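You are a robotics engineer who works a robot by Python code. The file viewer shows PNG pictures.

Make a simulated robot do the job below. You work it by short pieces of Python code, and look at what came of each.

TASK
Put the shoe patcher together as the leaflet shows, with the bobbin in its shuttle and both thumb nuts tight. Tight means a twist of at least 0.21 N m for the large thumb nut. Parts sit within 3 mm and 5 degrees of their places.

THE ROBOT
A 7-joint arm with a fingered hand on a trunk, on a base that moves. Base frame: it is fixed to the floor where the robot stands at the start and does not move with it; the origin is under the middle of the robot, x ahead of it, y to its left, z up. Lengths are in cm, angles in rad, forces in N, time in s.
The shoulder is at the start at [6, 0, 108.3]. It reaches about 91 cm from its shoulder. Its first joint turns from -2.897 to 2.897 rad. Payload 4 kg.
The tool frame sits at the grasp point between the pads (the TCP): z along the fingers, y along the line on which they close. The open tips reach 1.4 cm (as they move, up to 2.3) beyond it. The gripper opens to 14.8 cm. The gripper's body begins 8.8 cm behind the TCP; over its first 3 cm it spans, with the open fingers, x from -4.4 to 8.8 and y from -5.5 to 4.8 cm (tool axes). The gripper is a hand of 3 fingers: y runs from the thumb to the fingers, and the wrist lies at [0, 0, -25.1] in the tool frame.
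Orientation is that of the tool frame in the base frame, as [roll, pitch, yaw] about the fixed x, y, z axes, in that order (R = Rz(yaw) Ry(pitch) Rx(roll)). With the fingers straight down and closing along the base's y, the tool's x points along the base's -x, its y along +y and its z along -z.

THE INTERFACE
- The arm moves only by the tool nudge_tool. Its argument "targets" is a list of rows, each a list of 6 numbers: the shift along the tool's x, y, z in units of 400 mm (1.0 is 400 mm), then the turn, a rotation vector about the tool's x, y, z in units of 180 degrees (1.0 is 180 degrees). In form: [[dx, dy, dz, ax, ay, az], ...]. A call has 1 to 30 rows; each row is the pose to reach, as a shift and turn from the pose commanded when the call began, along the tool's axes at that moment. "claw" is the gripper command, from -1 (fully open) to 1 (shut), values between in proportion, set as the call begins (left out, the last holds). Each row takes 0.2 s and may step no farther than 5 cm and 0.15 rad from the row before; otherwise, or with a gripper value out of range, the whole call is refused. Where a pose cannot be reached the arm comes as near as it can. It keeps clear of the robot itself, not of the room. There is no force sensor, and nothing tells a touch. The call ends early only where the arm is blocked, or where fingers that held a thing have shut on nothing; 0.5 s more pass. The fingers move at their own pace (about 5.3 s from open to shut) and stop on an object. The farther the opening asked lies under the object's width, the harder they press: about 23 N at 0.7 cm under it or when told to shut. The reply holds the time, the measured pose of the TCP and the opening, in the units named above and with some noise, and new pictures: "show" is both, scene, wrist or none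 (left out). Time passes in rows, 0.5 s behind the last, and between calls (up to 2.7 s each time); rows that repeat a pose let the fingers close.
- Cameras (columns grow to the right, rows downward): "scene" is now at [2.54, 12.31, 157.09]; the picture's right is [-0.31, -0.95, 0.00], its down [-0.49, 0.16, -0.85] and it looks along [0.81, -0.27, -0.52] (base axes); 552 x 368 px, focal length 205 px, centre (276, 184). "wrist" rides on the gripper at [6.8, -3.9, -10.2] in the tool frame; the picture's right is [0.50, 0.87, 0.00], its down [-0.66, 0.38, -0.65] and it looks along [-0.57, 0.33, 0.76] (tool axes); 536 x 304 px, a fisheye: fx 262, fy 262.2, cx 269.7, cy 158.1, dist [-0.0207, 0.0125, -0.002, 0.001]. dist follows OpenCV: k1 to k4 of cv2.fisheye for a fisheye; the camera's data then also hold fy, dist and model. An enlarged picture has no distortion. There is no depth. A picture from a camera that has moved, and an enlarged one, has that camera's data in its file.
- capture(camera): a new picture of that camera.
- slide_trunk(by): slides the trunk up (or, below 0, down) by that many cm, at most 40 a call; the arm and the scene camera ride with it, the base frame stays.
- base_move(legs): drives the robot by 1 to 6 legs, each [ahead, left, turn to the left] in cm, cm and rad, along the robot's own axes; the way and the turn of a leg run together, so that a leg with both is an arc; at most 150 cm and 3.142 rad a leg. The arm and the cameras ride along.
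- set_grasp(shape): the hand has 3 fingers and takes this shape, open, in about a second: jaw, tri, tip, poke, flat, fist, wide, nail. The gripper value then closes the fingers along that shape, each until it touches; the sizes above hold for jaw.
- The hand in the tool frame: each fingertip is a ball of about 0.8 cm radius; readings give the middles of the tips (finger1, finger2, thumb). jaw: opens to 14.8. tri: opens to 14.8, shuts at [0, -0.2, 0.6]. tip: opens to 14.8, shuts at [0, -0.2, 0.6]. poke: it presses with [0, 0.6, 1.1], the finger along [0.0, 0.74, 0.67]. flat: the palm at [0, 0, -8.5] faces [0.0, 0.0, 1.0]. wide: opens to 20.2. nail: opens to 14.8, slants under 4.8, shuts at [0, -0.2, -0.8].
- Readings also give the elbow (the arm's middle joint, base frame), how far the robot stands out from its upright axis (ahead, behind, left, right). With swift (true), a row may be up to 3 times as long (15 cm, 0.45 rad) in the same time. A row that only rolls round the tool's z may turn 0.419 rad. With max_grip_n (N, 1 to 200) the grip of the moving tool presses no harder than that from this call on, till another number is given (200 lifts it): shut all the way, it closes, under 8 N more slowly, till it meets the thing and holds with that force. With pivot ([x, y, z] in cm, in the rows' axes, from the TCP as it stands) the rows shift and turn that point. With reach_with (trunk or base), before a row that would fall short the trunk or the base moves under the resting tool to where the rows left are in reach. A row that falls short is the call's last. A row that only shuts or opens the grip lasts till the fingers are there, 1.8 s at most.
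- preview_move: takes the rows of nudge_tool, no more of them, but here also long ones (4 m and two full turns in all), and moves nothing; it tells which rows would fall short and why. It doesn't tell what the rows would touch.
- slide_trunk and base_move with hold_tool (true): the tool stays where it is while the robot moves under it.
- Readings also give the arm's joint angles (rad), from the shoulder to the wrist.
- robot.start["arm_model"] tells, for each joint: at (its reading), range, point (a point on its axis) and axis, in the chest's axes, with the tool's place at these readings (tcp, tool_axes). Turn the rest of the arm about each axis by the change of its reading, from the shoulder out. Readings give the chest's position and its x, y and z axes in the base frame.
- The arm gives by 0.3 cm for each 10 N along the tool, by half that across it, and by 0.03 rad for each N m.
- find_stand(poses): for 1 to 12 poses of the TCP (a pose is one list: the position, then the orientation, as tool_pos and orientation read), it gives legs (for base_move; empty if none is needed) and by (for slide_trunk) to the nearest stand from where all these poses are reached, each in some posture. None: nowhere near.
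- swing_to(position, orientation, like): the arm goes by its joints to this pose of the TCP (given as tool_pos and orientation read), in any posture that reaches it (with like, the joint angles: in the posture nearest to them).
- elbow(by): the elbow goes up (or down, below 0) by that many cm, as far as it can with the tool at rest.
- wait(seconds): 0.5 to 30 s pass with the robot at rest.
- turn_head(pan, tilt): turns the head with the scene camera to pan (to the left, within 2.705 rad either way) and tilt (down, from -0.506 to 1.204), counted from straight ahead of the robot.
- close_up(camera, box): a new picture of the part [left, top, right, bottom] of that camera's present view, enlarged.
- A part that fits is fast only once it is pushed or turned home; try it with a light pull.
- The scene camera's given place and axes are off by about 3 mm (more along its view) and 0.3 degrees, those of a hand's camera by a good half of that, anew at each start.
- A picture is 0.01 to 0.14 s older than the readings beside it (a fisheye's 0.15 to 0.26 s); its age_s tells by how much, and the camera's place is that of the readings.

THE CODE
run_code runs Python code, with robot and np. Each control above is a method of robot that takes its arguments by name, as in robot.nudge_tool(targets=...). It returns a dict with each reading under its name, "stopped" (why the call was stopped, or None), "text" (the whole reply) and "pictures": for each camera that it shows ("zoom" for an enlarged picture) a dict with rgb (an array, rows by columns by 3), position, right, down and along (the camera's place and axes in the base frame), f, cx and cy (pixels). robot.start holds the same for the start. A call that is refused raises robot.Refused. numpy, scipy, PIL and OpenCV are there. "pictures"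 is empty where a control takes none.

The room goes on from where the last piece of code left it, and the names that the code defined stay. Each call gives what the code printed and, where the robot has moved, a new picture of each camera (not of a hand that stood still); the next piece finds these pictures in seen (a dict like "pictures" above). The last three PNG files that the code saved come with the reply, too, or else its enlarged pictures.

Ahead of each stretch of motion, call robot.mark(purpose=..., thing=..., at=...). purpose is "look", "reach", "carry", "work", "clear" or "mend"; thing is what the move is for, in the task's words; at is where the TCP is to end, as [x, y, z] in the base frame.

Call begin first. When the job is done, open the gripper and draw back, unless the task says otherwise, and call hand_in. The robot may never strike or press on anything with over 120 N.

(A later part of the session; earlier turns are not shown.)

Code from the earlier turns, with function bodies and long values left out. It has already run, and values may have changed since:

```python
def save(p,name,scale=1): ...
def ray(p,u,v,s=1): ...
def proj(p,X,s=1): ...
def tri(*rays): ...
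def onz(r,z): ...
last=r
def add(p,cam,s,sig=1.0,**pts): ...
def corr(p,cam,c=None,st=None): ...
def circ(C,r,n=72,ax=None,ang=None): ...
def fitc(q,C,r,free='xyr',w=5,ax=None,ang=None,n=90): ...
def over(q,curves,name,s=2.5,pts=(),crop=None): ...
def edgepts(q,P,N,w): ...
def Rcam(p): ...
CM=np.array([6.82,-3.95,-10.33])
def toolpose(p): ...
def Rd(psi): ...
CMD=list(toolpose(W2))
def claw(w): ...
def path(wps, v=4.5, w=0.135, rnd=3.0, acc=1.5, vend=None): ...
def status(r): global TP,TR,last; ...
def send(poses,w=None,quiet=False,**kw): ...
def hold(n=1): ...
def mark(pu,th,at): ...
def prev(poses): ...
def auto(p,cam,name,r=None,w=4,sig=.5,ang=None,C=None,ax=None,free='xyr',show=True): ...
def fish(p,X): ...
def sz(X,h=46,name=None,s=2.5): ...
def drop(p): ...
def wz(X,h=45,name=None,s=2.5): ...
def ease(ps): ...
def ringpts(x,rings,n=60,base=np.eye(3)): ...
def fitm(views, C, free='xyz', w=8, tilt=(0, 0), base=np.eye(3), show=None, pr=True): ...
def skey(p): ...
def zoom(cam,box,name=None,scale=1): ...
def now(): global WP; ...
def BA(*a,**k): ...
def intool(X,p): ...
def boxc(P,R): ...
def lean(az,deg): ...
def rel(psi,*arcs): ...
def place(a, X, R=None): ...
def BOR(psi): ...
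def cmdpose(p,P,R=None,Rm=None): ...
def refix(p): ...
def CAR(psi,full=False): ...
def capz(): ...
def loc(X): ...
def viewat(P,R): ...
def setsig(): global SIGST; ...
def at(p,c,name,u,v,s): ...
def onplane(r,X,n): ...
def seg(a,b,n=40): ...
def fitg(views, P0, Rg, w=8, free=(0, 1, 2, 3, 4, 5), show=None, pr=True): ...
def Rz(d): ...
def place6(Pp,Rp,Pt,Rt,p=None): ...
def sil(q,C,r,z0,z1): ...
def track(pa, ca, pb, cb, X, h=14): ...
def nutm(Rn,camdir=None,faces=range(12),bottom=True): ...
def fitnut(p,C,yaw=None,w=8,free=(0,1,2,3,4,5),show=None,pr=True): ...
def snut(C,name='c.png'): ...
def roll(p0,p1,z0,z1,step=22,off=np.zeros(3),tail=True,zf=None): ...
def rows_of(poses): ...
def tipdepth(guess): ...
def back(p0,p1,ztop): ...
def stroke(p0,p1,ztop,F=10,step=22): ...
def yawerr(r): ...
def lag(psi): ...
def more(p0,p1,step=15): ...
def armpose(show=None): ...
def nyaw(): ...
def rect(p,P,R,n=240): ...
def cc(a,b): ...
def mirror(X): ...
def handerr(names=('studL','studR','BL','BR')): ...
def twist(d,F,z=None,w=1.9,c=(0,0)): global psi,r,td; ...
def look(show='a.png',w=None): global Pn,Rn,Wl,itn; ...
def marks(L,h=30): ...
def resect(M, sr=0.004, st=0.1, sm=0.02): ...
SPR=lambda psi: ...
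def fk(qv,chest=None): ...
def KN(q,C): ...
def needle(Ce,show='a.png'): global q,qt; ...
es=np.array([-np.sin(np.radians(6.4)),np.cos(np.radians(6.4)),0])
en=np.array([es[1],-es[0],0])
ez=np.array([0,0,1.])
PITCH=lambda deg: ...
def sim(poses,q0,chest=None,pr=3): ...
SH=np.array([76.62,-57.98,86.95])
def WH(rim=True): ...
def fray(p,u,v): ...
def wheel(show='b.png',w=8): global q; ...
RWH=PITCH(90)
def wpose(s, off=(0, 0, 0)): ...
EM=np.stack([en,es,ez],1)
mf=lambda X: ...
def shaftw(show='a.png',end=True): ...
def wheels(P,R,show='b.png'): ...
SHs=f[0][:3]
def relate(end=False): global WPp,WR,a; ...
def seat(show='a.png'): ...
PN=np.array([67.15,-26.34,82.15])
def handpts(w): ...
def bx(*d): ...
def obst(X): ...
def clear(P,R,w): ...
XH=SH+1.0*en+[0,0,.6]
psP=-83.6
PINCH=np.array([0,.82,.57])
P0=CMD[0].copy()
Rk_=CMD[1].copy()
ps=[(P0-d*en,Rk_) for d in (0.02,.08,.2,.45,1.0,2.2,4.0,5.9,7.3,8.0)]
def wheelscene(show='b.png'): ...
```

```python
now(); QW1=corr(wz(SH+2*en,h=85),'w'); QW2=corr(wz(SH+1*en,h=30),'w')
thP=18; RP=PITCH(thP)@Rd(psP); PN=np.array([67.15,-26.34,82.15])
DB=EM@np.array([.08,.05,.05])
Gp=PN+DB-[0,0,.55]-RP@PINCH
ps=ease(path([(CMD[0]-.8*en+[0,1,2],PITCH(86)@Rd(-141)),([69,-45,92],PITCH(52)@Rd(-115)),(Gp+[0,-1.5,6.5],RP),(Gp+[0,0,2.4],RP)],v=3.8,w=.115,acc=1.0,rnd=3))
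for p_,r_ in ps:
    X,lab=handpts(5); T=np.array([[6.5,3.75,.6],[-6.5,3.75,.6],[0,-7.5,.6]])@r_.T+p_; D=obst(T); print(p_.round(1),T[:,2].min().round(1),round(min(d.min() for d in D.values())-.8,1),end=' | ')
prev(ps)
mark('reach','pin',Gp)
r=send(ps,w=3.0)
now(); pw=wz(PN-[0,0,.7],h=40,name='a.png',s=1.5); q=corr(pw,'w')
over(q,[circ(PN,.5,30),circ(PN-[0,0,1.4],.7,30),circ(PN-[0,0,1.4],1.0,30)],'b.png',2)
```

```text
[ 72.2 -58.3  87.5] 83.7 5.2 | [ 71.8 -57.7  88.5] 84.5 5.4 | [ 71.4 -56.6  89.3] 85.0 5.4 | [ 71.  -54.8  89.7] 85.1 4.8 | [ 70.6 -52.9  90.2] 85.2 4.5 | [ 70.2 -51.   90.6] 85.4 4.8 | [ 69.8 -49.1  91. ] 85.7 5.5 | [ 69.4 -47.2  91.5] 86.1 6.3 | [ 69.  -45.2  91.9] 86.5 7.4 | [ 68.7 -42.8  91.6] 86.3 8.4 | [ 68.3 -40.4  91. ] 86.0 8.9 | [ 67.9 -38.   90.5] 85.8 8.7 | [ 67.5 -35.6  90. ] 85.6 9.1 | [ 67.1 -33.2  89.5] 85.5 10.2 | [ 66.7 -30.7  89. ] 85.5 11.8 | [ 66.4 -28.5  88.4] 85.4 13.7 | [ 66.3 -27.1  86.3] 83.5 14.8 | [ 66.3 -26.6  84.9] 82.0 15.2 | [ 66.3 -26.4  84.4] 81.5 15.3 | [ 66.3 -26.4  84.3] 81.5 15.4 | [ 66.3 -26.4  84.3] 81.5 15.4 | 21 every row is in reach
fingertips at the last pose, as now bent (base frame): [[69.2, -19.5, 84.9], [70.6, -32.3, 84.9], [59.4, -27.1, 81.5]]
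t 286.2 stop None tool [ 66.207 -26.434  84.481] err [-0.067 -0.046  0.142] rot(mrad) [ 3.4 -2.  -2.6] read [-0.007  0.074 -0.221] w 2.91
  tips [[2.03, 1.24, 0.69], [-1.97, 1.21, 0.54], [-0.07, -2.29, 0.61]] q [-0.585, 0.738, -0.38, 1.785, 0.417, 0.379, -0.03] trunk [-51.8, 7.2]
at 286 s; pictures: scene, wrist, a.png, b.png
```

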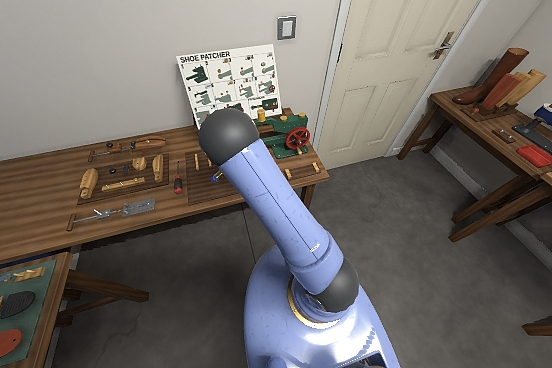

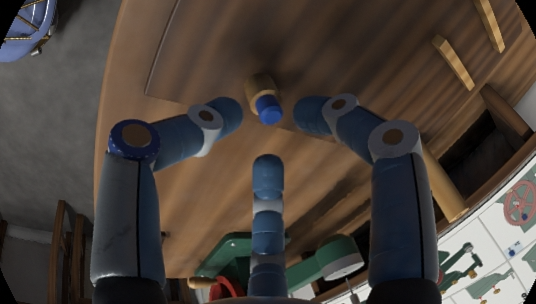

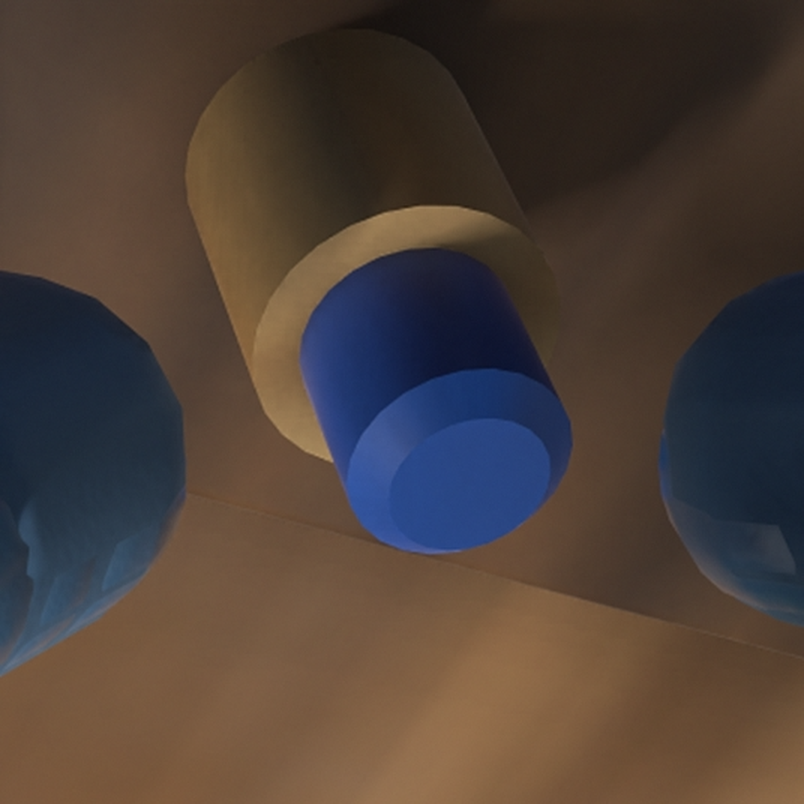

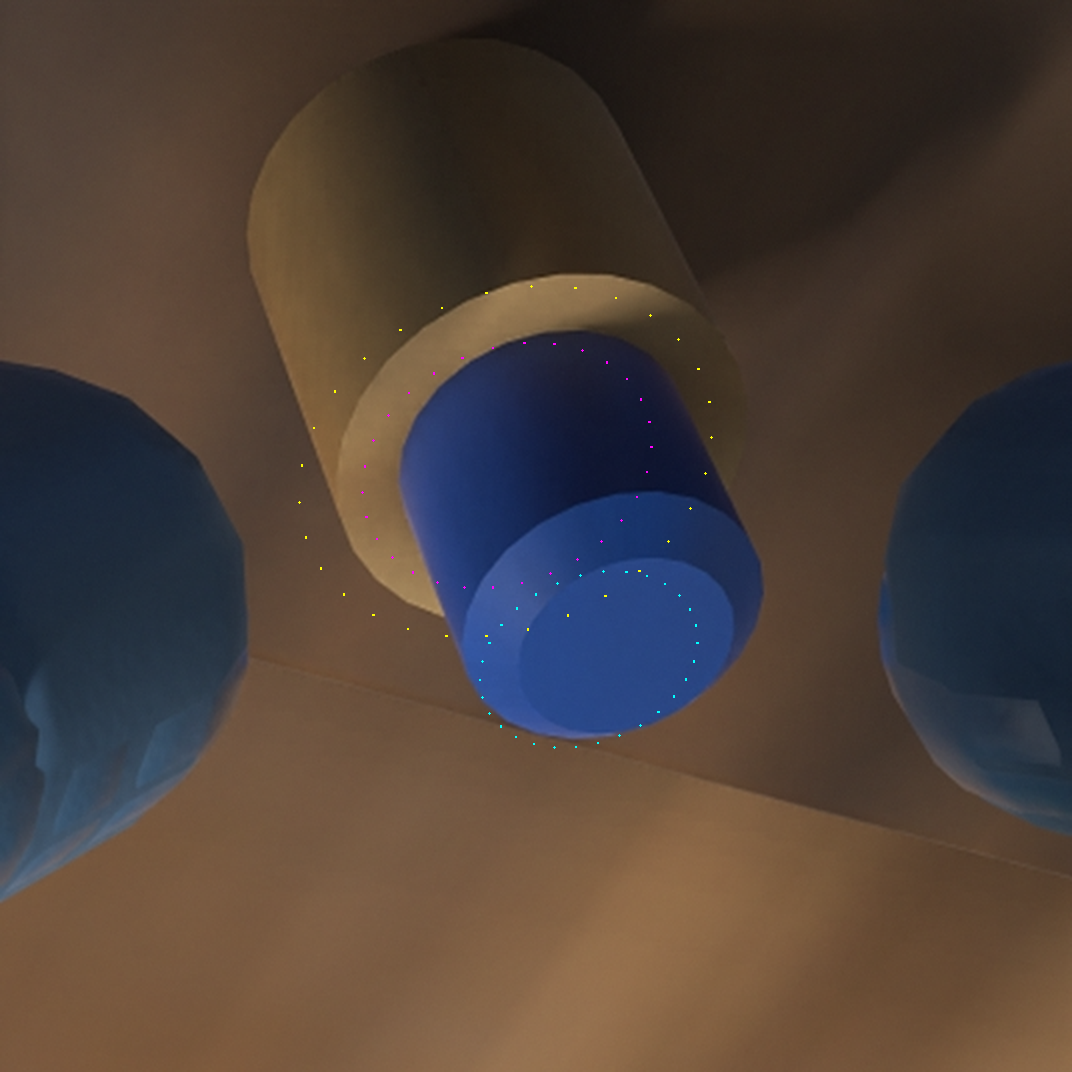

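```python
def azof(q,C): d=q['position']-C; return np.degrees(np.arctan2(d[1],d[0]))
def PINC(q,C,holder=False,arc=(-80,80)):
    az=azof(q,C); cs=[circ([0,0,0],.497,60),circ([0,0,-.2],.696,50,None,(az-100,az+arc[1]+10)),circ([0,0,-1.4],.696,40,None,(az+arc[0],az+arc[1]))]
    if holder: cs+=[circ([0,0,-1.4],.995,50,None,(az-100,az+arc[1]-20))]
    return cs
c0=onz(ray(q,627,645,2),82.15)
PP,PR=fitg([(q,PINC(q,c0,True))],c0,np.eye(3),w=8,free=(0,1,2))
fitg([(q,PINC(q,c0))],c0,np.eye(3),w=8,free=(0,1,2,3,4))
Gp=(PP*.7+(PN+DB)*.3)-[0,0,.55]-RP@PINCH; print(Gp)
r=send(ease(path([(Gp,RP)],v=1.2,acc=.5)),w=2.5)
now(); pw=zoom('wrist',[225,80,325,180],'a.png',1.5); q=corr(pw,'w')
PP,PR=fitg([(q,PINC(q,c0)[:2])],PP,np.eye(3),w=16,free=(0,1,2))
PP,PR=fitg([(q,PINC(q,c0,False,(-80,40)))],PP,np.eye(3),w=5,free=(0,1,2))
print('pinch point in tool',CMD[1].T@(PP-[0,0,.55]-CMD[0]))
T=np.array(r['fingertips'])@CMD[1].T+CMD[0]
over(q,[PP+c for c in PINC(q,c0)]+[circ(t,.8,50,t-q['position']) for t in T],'b.png',2)
```

```text
fit [ 67.268 -26.21   82.14 ] rpy [0. 0. 0.] e 0.16 n 193
fit [ 67.256 -26.203  82.155] rpy [ 0.  -0.2 -0. ] e 0.12 n 144
[ 66.305 -26.338  81.897]
t 287.7 stop None tool [ 66.173 -26.366  81.789] err [-0.132 -0.029 -0.107] rot(mrad) [ 2.1 -0.8 -1.6] read [0.037 0.006 0.061] w 2.46
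  tips [[1.75, 1.03, 0.62], [-1.81, 1.02, 0.53], [-0.02, -2.02, 0.59]] q [-0.557, 0.787, -0.344, 1.78, 0.433, 0.328, -0.042] trunk [-51.8, 7.2]
fit [ 67.269 -26.172  82.231] rpy [0. 0. 0.] e 0.14 n 104
fit [ 67.289 -26.184  82.212] rpy [0. 0. 0.] e 0.13 n 138
pinch point in tool [0.043 0.873 0.531]
at 288 s; pictures: scene, wrist, a.png, b.png
```

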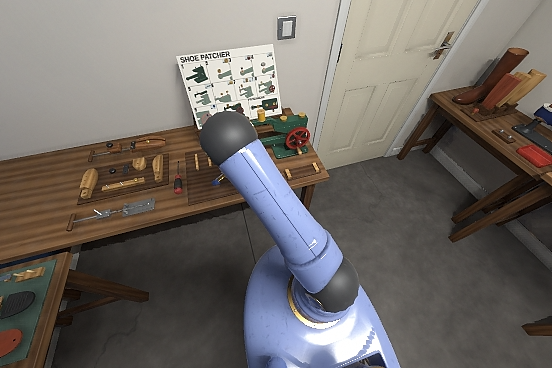

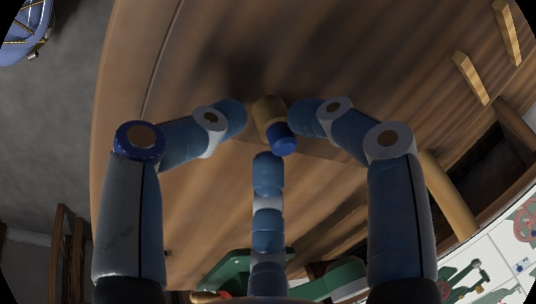

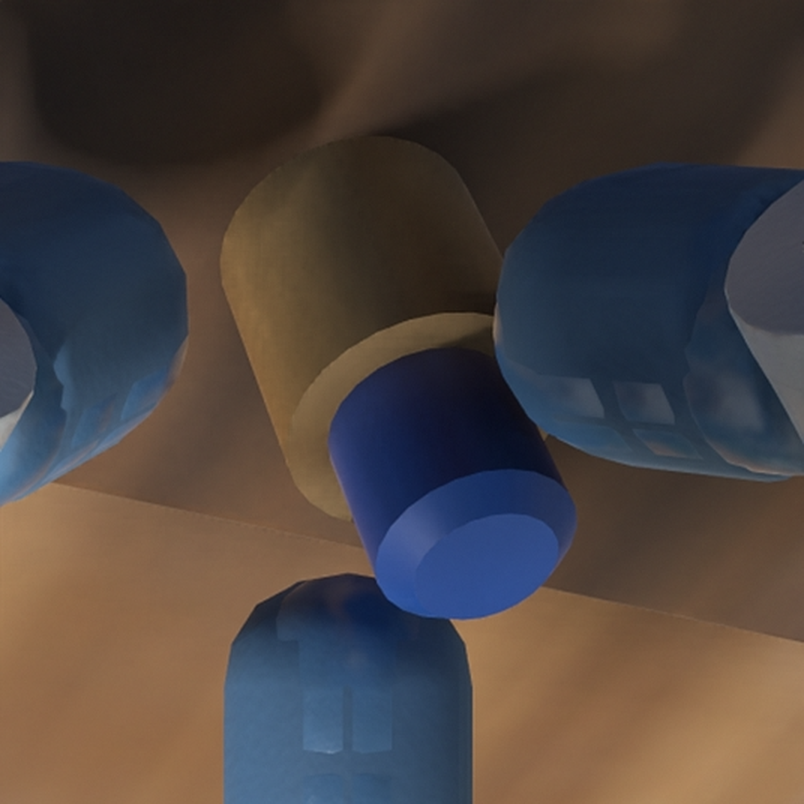

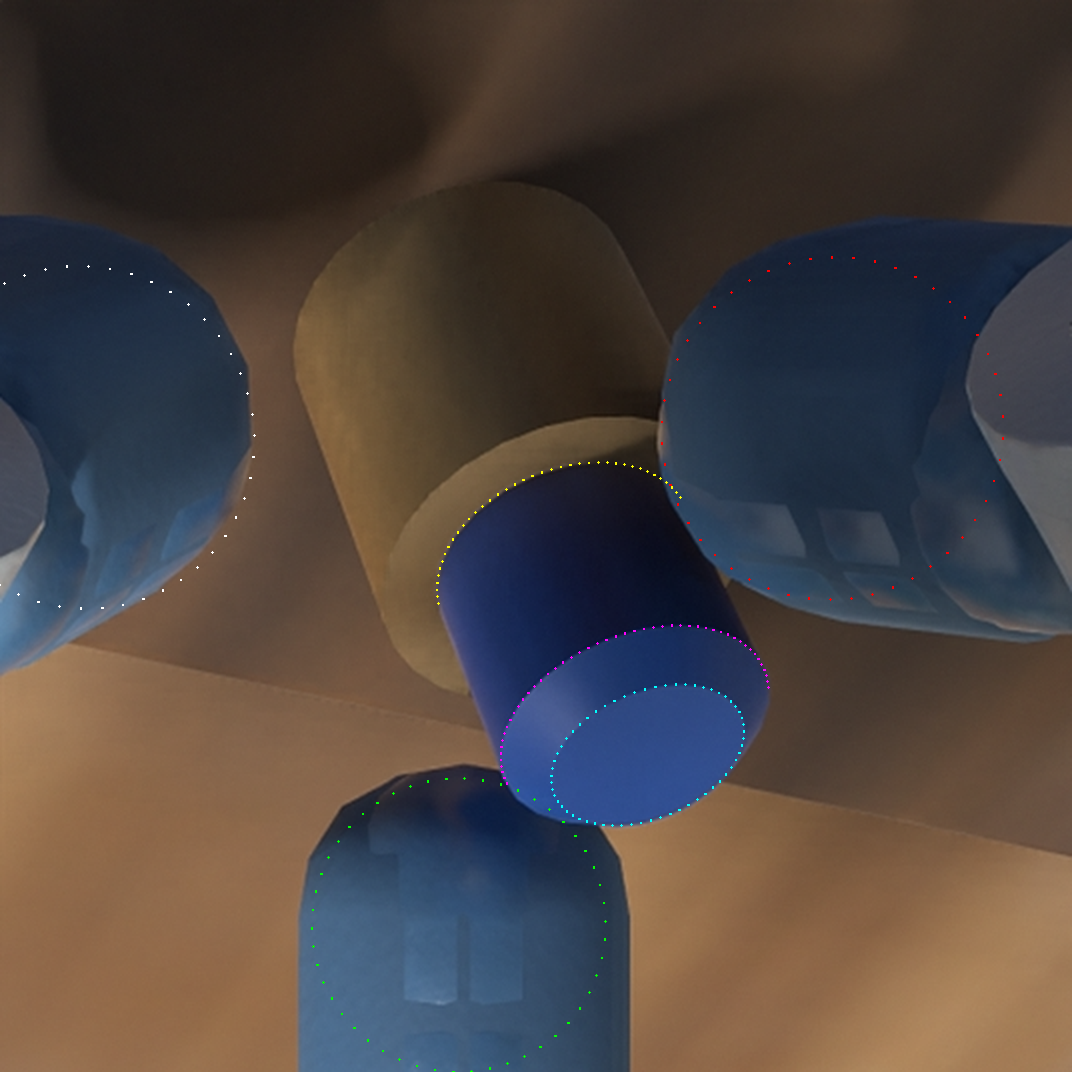

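```python
G=CMD[0]+CMD[1]@np.array([.05,.08,0])
r=send([(G,RP)]*2,w=1.25,max_grip_n=6)
def pinfit(C,show='b.png',R0_=np.eye(3)):
    global q
    now(); q=corr(zoom('wrist',[225,80,325,180]),'w')
    az=azof(q,C); cs=[circ([0,0,0],.497,60),circ([0,0,-.2],.696,50,None,(az-100,az+70)),circ([0,0,-1.4],.696,30,None,(az-80,az-10))]
    P,R=fitg([(q,cs[:1])],C,R0_,w=20,free=(0,1,2),pr=False)
    P,R=fitg([(q,cs[:2])],P,R0_,w=8,free=(0,1,2,3,4),pr=False)
    P,R=fitg([(q,cs+sil(q,P,.697,-.3,-1.3)[:1])],P,R,w=8,free=(0,1,2,3,4))
    print('pinch point in tool',CMD[1].T@(P-.55*R[:,2]-CMD[0]))
    over(q,[P+c@R.T for c in cs+sil(q,P,.697,-.3,-1.3)[:1]+[seg([0,0,-1.4],[0,0,-3.4],11)]],show,2); return P,R
PP,PR=pinfit(PP)
```

```text
t 288.8 stop None tool [ 66.33  -26.389  81.902] err [-0.045 -0.109 -0.019] rot(mrad) [ 1.9 -2.2 -4.2] read [-0.03   0.129  0.118] w 1.43
  tips [[1.23, 0.47, 0.48], [-1.29, 0.65, 0.51], [-0.07, -0.85, 0.32]] q [-0.557, 0.791, -0.346, 1.773, 0.433, 0.332, -0.04] trunk [-51.8, 7.2]
fit [ 65.884 -25.373  83.441] rpy [1.47 5.68 0.05] e 0.71 n 75
pinch point in tool [ 0.976 -0.117 -1.061]
at 289 s; pictures: scene, wrist, b.png
```

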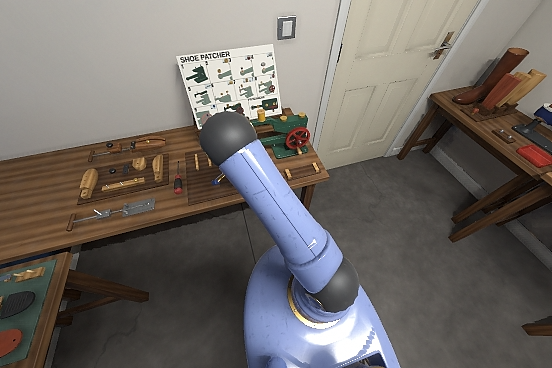

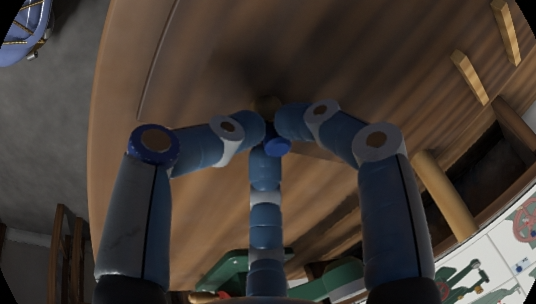

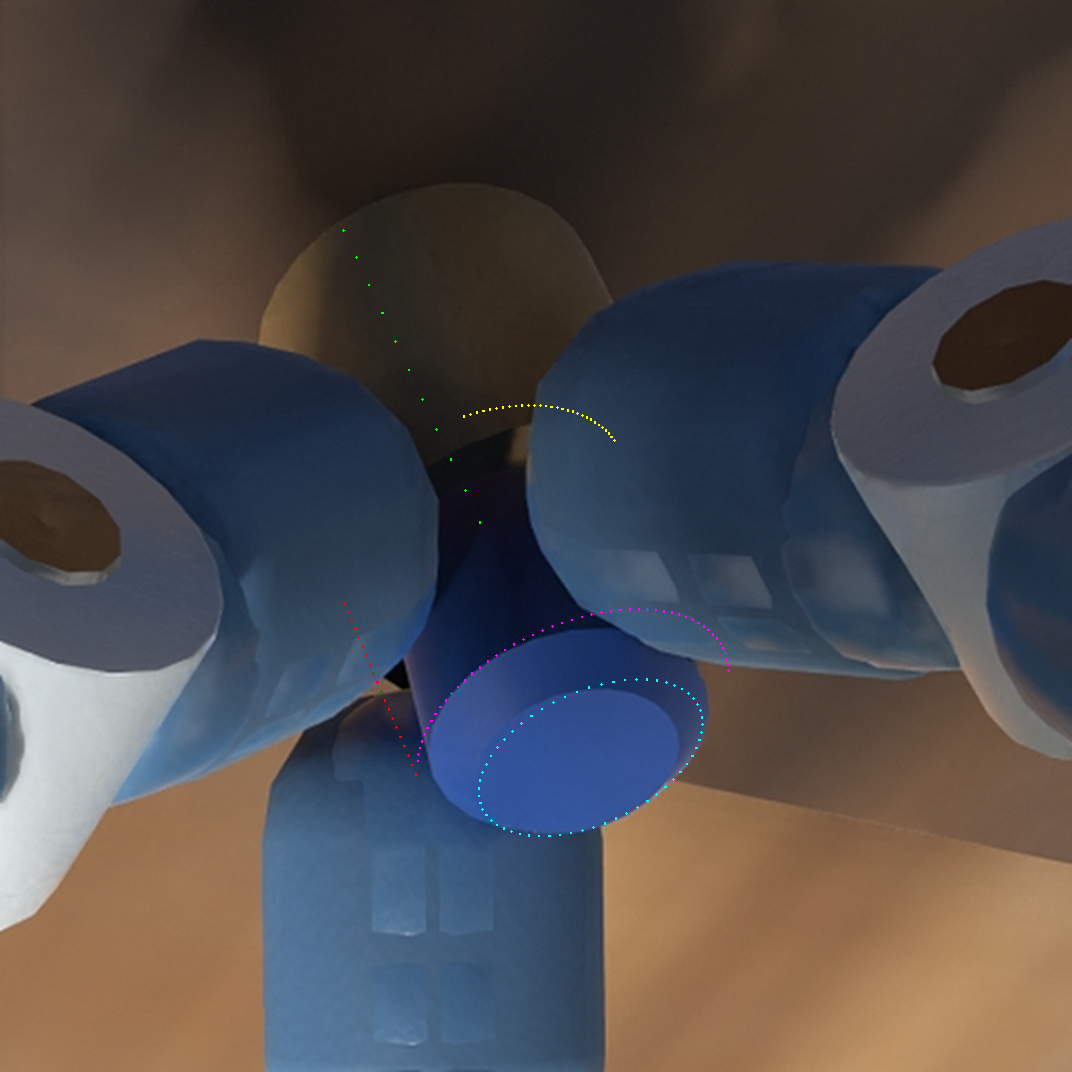

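```python
c0=onz(ray(q,582,762,2),82.25)
PP,PR=pinfit(c0)
T=np.array(r['fingertips'])@CMD[1].T+CMD[0]
for t in T:
    d=PR.T@(t-PP); print('radial',np.hypot(*d[:2]).round(2),'az',np.degrees(np.arctan2(d[1],d[0])).round(),'below top',-d[2].round(2))
az=azof(q,PP); f=fitg([(q,[circ([0,0,-3.4],.995,50,None,(az-80,az+70))])],np.array([67.28,-26.2,82.2]),np.eye(3),w=20,free=(0,1))
```

```text
fit [ 66.924 -26.218  82.343] rpy [ 1.49 -4.52 -0.06] e 0.12 n 117
pinch point in tool [0.01  0.529 0.305]
radial 1.22 az 97.0 below top 0.75
radial 1.31 az -76.0 below top 0.7
radial 1.34 az -170.0 below top 0.88
fit [ 67.209 -26.244  82.2  ] rpy [0. 0. 0.] e 0.18 n 49
at 289 s; pictures: b.png
```

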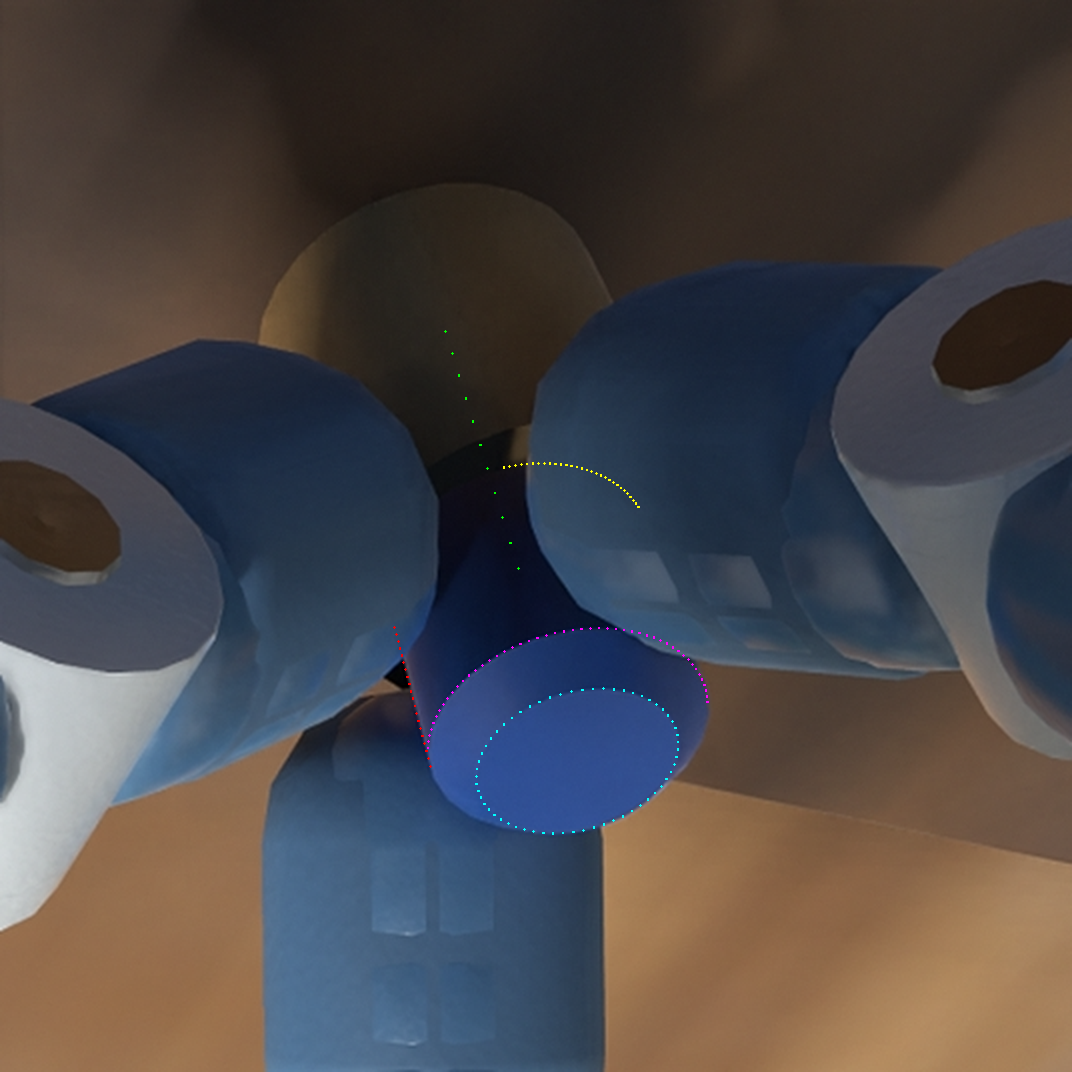

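```python
H0=np.array([67.2,-26.24,82.2])
mark('carry','pin',XH+[-.5,0,1])
Pa,Ra=place6(PP,PR,H0+[0,0,.45],np.eye(3))
r=send(ease(path([(Pa,Ra),(Pa+[0,0,.55],Ra)],v=.35,w=.035,acc=.3,rnd=.15)))
PP,PR=pinfit(H0+[0,0,1.0])
```

```text
t 290.7 stop None tool [ 66.537 -26.384  82.71 ] err [-0.083 -0.072 -0.115] rot(mrad) [ 2.6 -2.6  2. ] read [0.083 0.154 0.09 ] w 1.43
  tips [[1.23, 0.47, 0.48], [-1.26, 0.5, 0.48], [-0.02, -1.14, 0.36]] q [-0.588, 0.815, -0.414, 1.681, 0.443, 0.504, -0.045] trunk [-51.8, 7.2]
fit [ 67.115 -26.218  83.117] rpy [-1.37 -0.41  0.01] e 0.14 n 113
pinch point in tool [0.029 0.432 0.367]
at 291 s; pictures: scene, wrist, b.png
```

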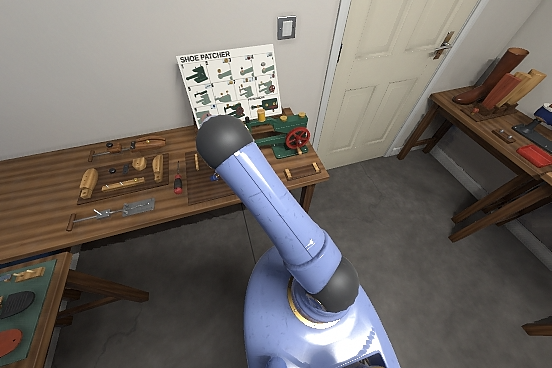

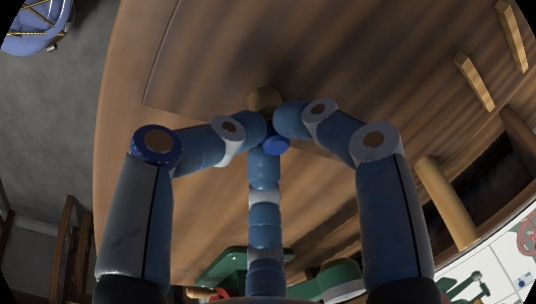

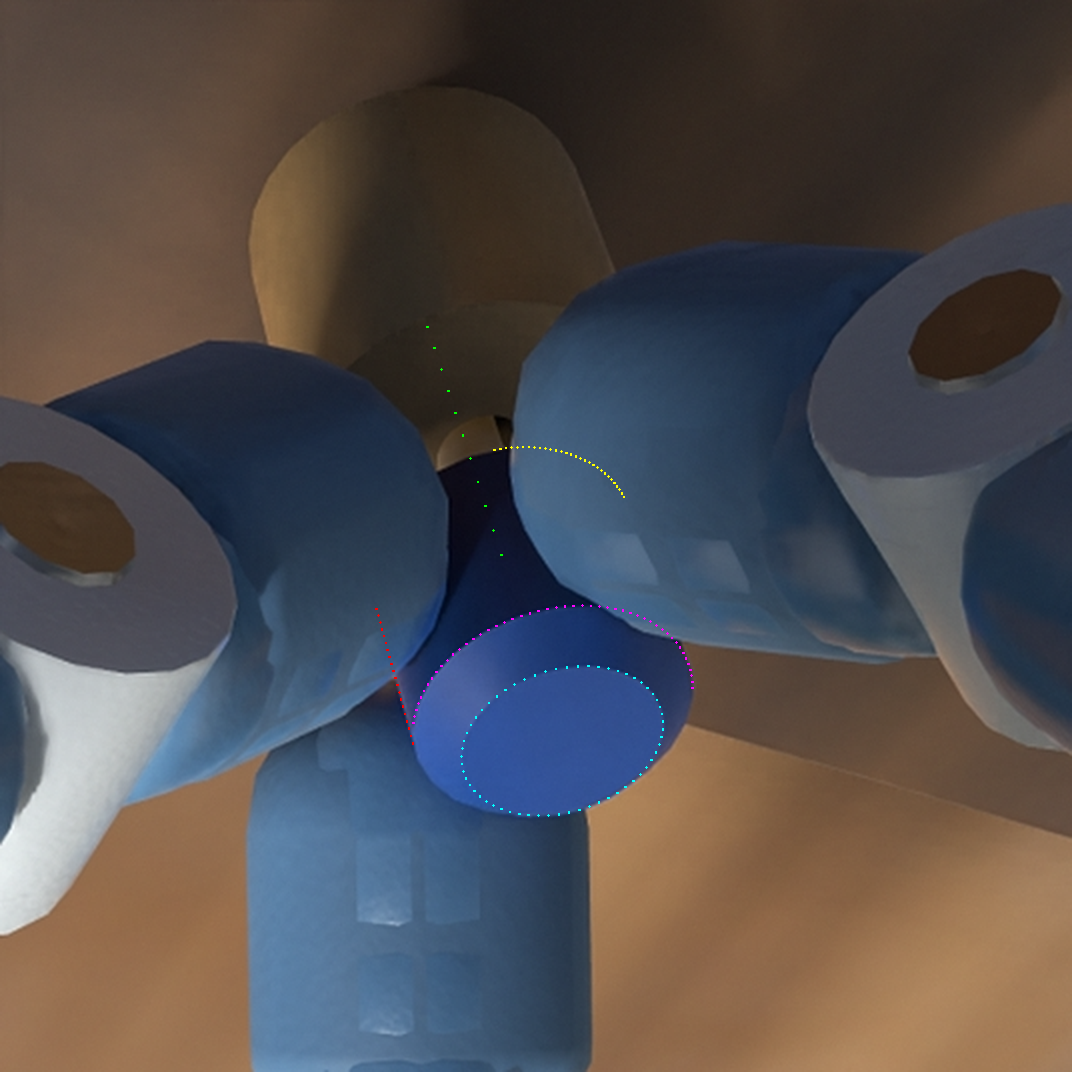

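```python
XHc=XH+EM@np.array([.13,.07,.07])
Pt,Rt=place6(PP,PR,XHc+[0,0,1.4+2.7]-.8*en,np.eye(3)); print(Pt,np.degrees(np.arccos(-Rt[2,2])))
P0=CMD[0].copy(); Rk_=CMD[1].copy()
up=[(P0+[0,0,h],Rk_) for h in (.25,.75,1.5)]
CMD[0]=P0+[0,0,1.5]
ps2=path([(P0+[0,0,4.5],Rk_),(Pt-5.5*en+3*es+[0,0,.8],Rt),(Pt-2*en+[0,0,.2],Rt),(Pt,Rt)],v=4,acc=.9,rnd=2.5); CMD[0]=P0
ps=ease(up+ps2[1:])
for p_,r_ in ps: print(p_.round(1),clear(p_-(XHc-XH),r_,1.4)[0],end=' | ')
prev(ps)
r=send(ps)
PP,PR=pinfit(XHc+[0,0,4.1]-.8*en)
p1=wz(XH+[0,0,1],h=45,name='a.png',s=2)
p2=sz(XH+[0,0,2],h=20,name='c.png',s=2)
```

```text
[ 76.443 -57.961  91.429] 13.09565347014487
[ 66.6 -26.3  83.1] (18.73, 'col', 'prox') | [ 66.6 -26.3  83.6] (18.73, 'col', 'prox') | [ 66.6 -26.3  84.3] (18.73, 'col', 'prox') | [ 66.6 -26.4  86.3] (18.67, 'col', 'prox') | [ 66.9 -28.   87.6] (17.21, 'col', 'prox') | [ 67.3 -31.2  88.1] (14.59, 'col', 'prox') | [ 67.8 -35.   88.8] (11.59, 'col', 'knuckle') | [ 68.4 -38.9  89.4] (9.24, 'col', 'knuckle') | [ 68.9 -42.8  90.1] (8.2, 'col', 'knuckle') | [ 69.4 -46.7  90.7] (7.94, 'rim', 'djoint') | [ 70.  -50.6  91.4] (6.72, 'rim', 'djoint') | [ 70.5 -54.4  92. ] (6.18, 'shaft', 'tip') | [ 72.5 -56.8  91.9] (4.35, 'shaft', 'tip') | [ 74.5 -57.9  91.6] (2.86, 'rim', 'djoint') | [ 75.9 -58.   91.5] (1.47, 'rim', 'djoint') | [ 76.4 -58.   91.4] (1.01, 'rim', 'djoint') | [ 76.4 -58.   91.4] (0.94, 'rim', 'djoint') | [ 76.4 -58.   91.4] (0.93, 'rim', 'djoint') | 18 every row is in reach
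fingertips at the last pose, as now bent (base frame): [[76.9, -56.6, 91.0], [77.2, -59.2, 91.0], [75.4, -58.0, 90.7]]
t 294.8 stop None tool [ 76.275 -58.073  91.442] err [-0.167 -0.112  0.013] rot(mrad) [-3.5 -2.7 -0.8] read [ 0.205  0.203 -0.002] w 1.3
  tips [[1.3, 0.36, 0.5], [-1.26, 0.5, 0.48], [-0.02, -1.14, 0.36]] q [0.131, 0.845, -0.358, 1.269, 0.456, 0.887, -0.604] trunk [-51.8, 7.2]
fit [ 76.958 -57.893  91.722] rpy [-0.11  1.94 -0.  ] e 0.14 n 116
pinch point in tool [0.008 0.43  0.363]
at 295 s; pictures: scene, wrist, b.png, a.png, c.png
```

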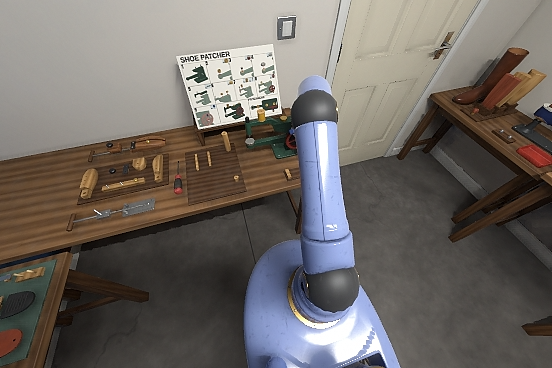

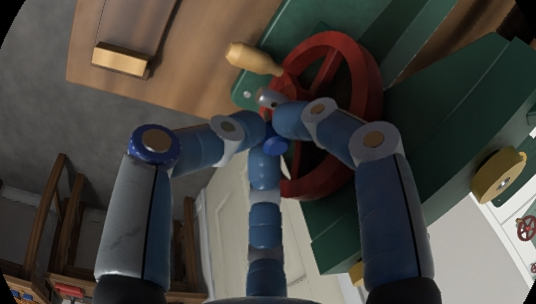

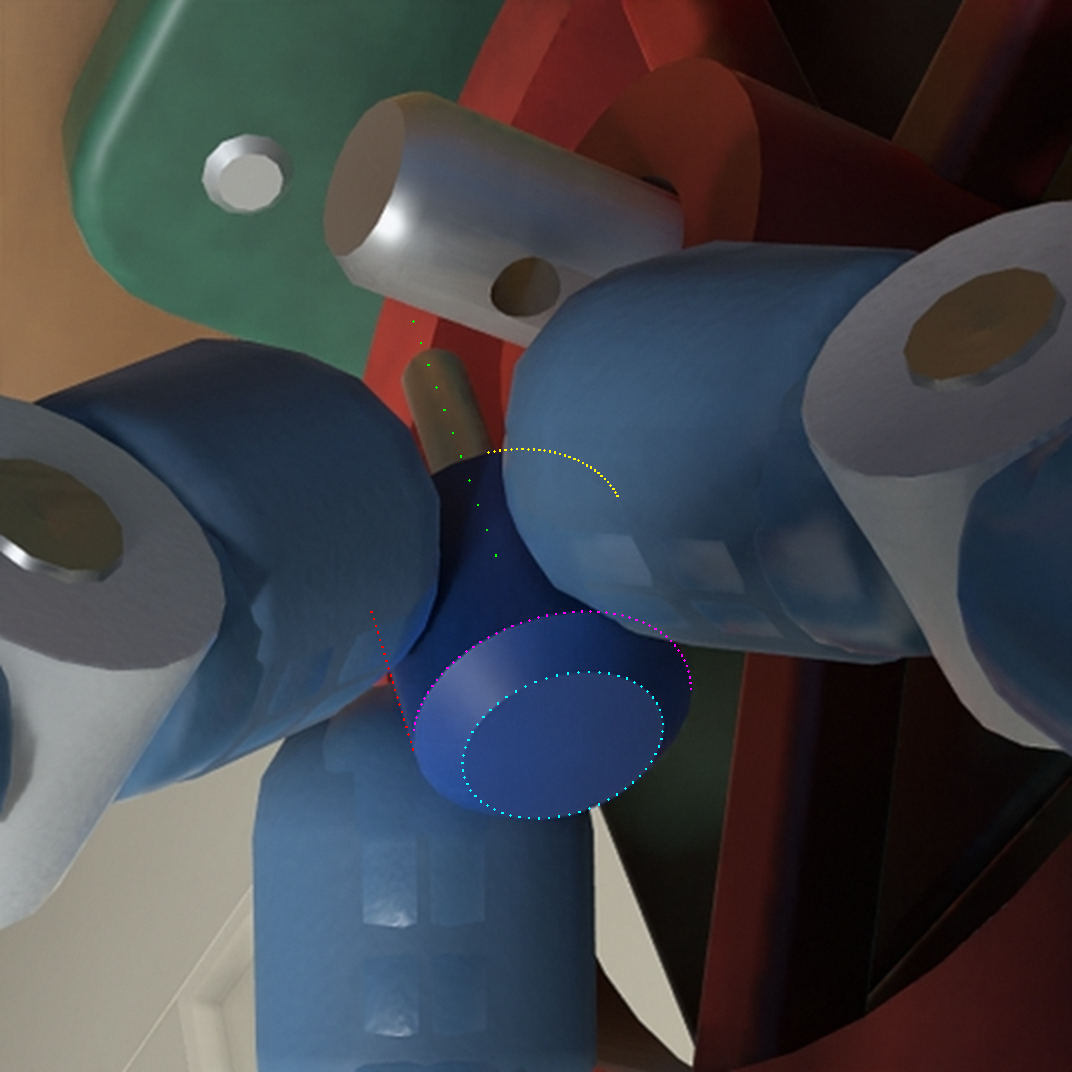

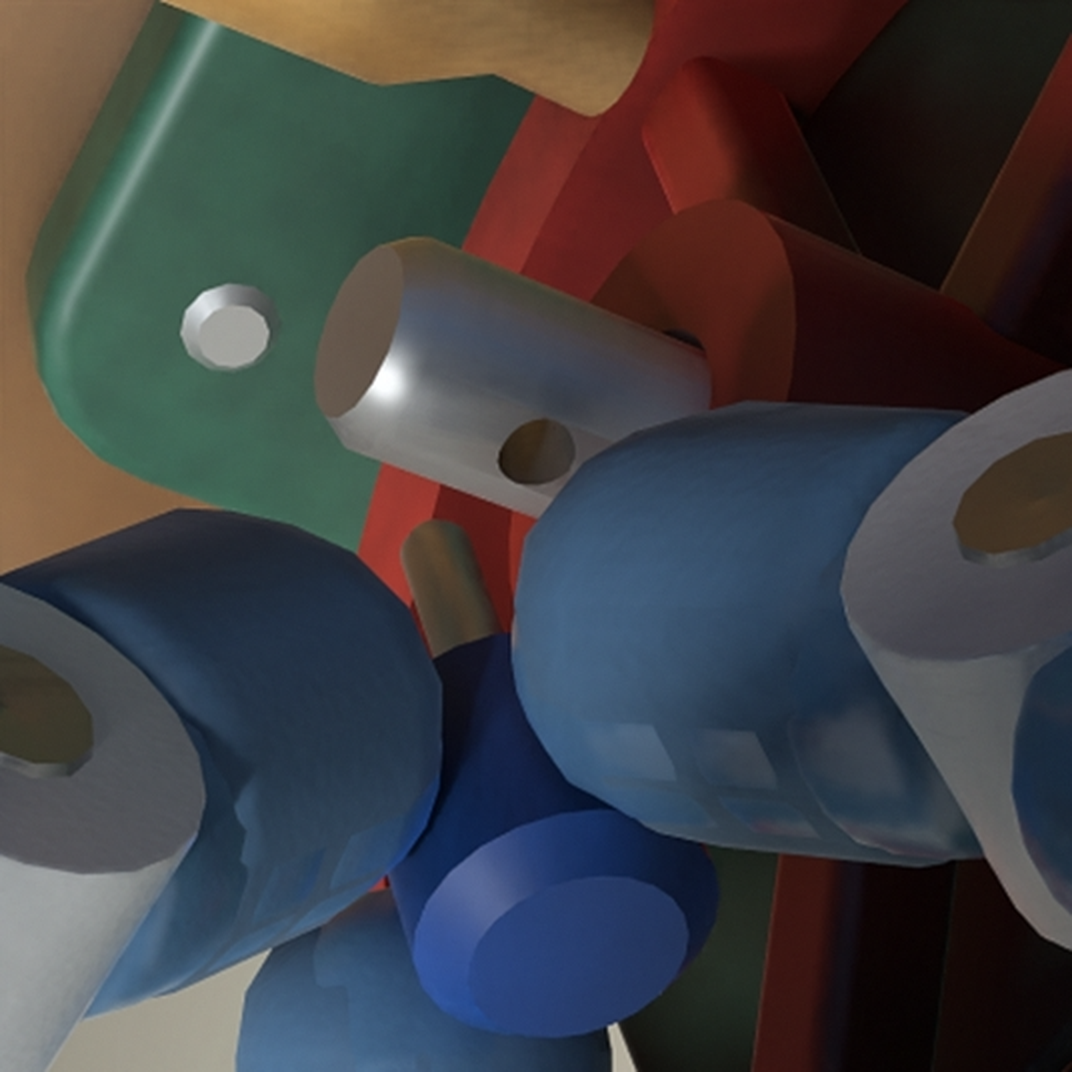

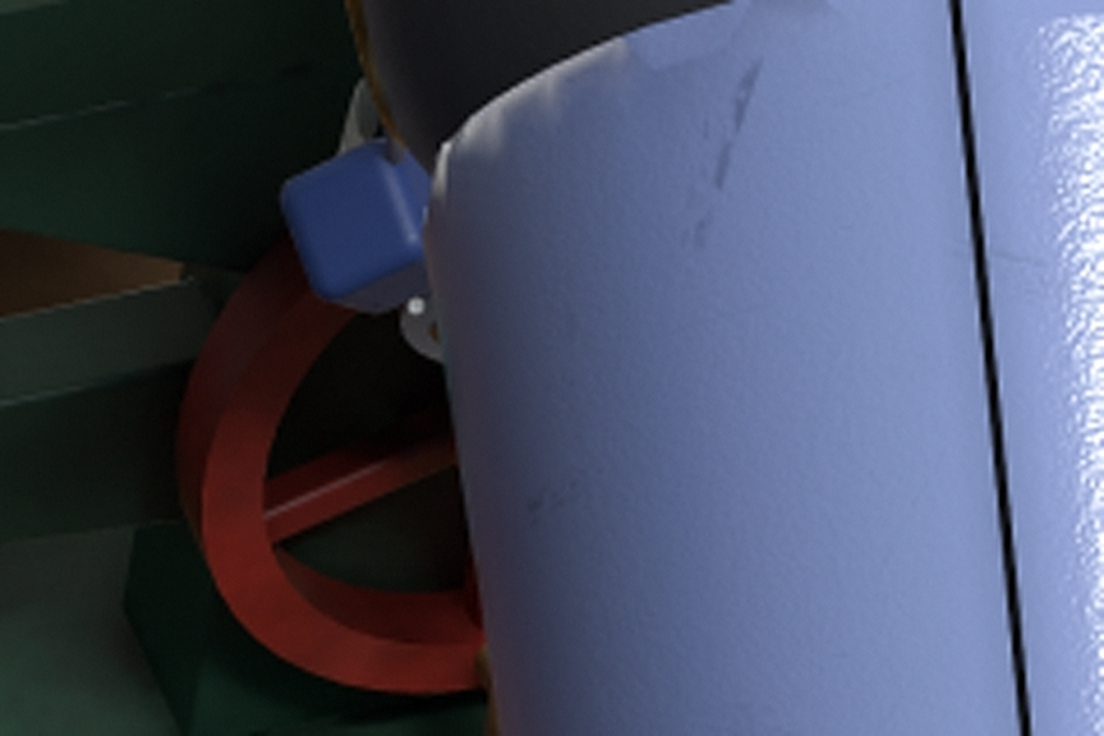

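```python
qp_=q
# the pin with its shank
az=azof(q,PP)
for L in (2.8,2.85,2.9,2.95,3.0):
    f=fitc(q,PP-L*PR[:,2],.18,'xyr',w=6,ang=(az-95,az+95)); print(L,f[0][3].round(3),(f[0][:3]-(PP-L*PR[:,2])).round(3),f[1:])
def holecurve(r=.212):
    t=np.linspace(0,2*np.pi,50,endpoint=False); return np.outer(r*np.cos(t),en)+np.outer(r*np.sin(t),es)+np.outer(np.sqrt(.597**2-(r*np.sin(t))**2)-.6,ez)
WARC=lambda:[circ([0,0,-1.2],5.995,70,None,(62,165)),circ([0,0,-1.2],4.89,70,None,(62,165)),circ([0,0,-2.6],5.995,40,None,(55,105)),circ([0,0,-1.2],5.995,30,None,(-35,15)),circ([0,0,-2.6],5.995,30,None,(-25,15))]
def holefit(c=None,show=True):
    qw=corr(zoom('wrist',[225,20,415,210]),'w'); C=XHc-[0,0,.635]+.87*en if c is None else c
    Pw,Rw=fitg([(qw,WARC())],C,RWH,w=10,free=(0,1,2,4,5),show='a.png' if show else None); print('wheel',mf(Pw),EM.T@Rw[:,2]); return Pw,Rw
Pw,Rw=holefit()
c0=onz(ray(q,525,285,2),Pw[2]+.635)
Hc,_=fitg([(q,[holecurve()])],c0,np.eye(3),w=6,free=(0,1)); print('hole',mf(Hc))
H2,_=fitg([(q,[holecurve(),circ(-1.0*en-[0,0,.6],.475,50,en)])],c0,np.eye(3),w=8,free=(0,1,2),show='b.png'); print('hole+end',mf(H2))
# the wheel against the shaft, from the picture taken after letting go
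P1_,R1_=fitg([(QW1,WH()[2:])],XHc-[0,0,.635]+.87*en,RWH,w=10,free=(0,1,2,4,5)); print(mf(P1_),EM.T@R1_[:,2])
for L in (1.8,1.85,1.9): print(L,mf(fitc(QW2,P1_-L*en,.475,'yz',w=14,ax=en)[0][:3])-mf(P1_))
```

```text
2.8 0.166 [-0.071  0.068  0.   ] (0.22, 88)
2.85 0.167 [-0.039  0.042  0.   ] (0.22, 88)
2.9 0.168 [-0.006  0.017  0.   ] (0.21, 88)
2.95 0.168 [ 0.026 -0.009  0.   ] (0.21, 88)
3.0 0.169 [ 0.058 -0.034  0.   ] (0.21, 88)
fit [ 78.627 -57.643  86.958] rpy [ 90.07 -83.6  -83.91] e 0.14 n 236
wheel [2.032 0.111 0.008] [-1.     0.004 -0.   ]
fit [ 77.745 -57.752  87.593] rpy [0. 0. 0.] e 0.1 n 50
hole [1.144 0.101 0.643]
fit [ 77.711 -57.727  87.648] rpy [0. 0. 0.] e 0.13 n 99
hole+end [1.113 0.13  0.698]
fit [ 78.319 -57.711  86.889] rpy [ 89.65 -83.6  -83.24] e 0.12 n 216
[ 1.718  0.078 -0.061] [-1.    -0.     0.001]
1.8 [-1.805 -0.043  0.027]
1.85 [-1.852 -0.022  0.04 ]
1.9 [-1.9   -0.001  0.053]
at 295 s; pictures: a.png, b.png
```

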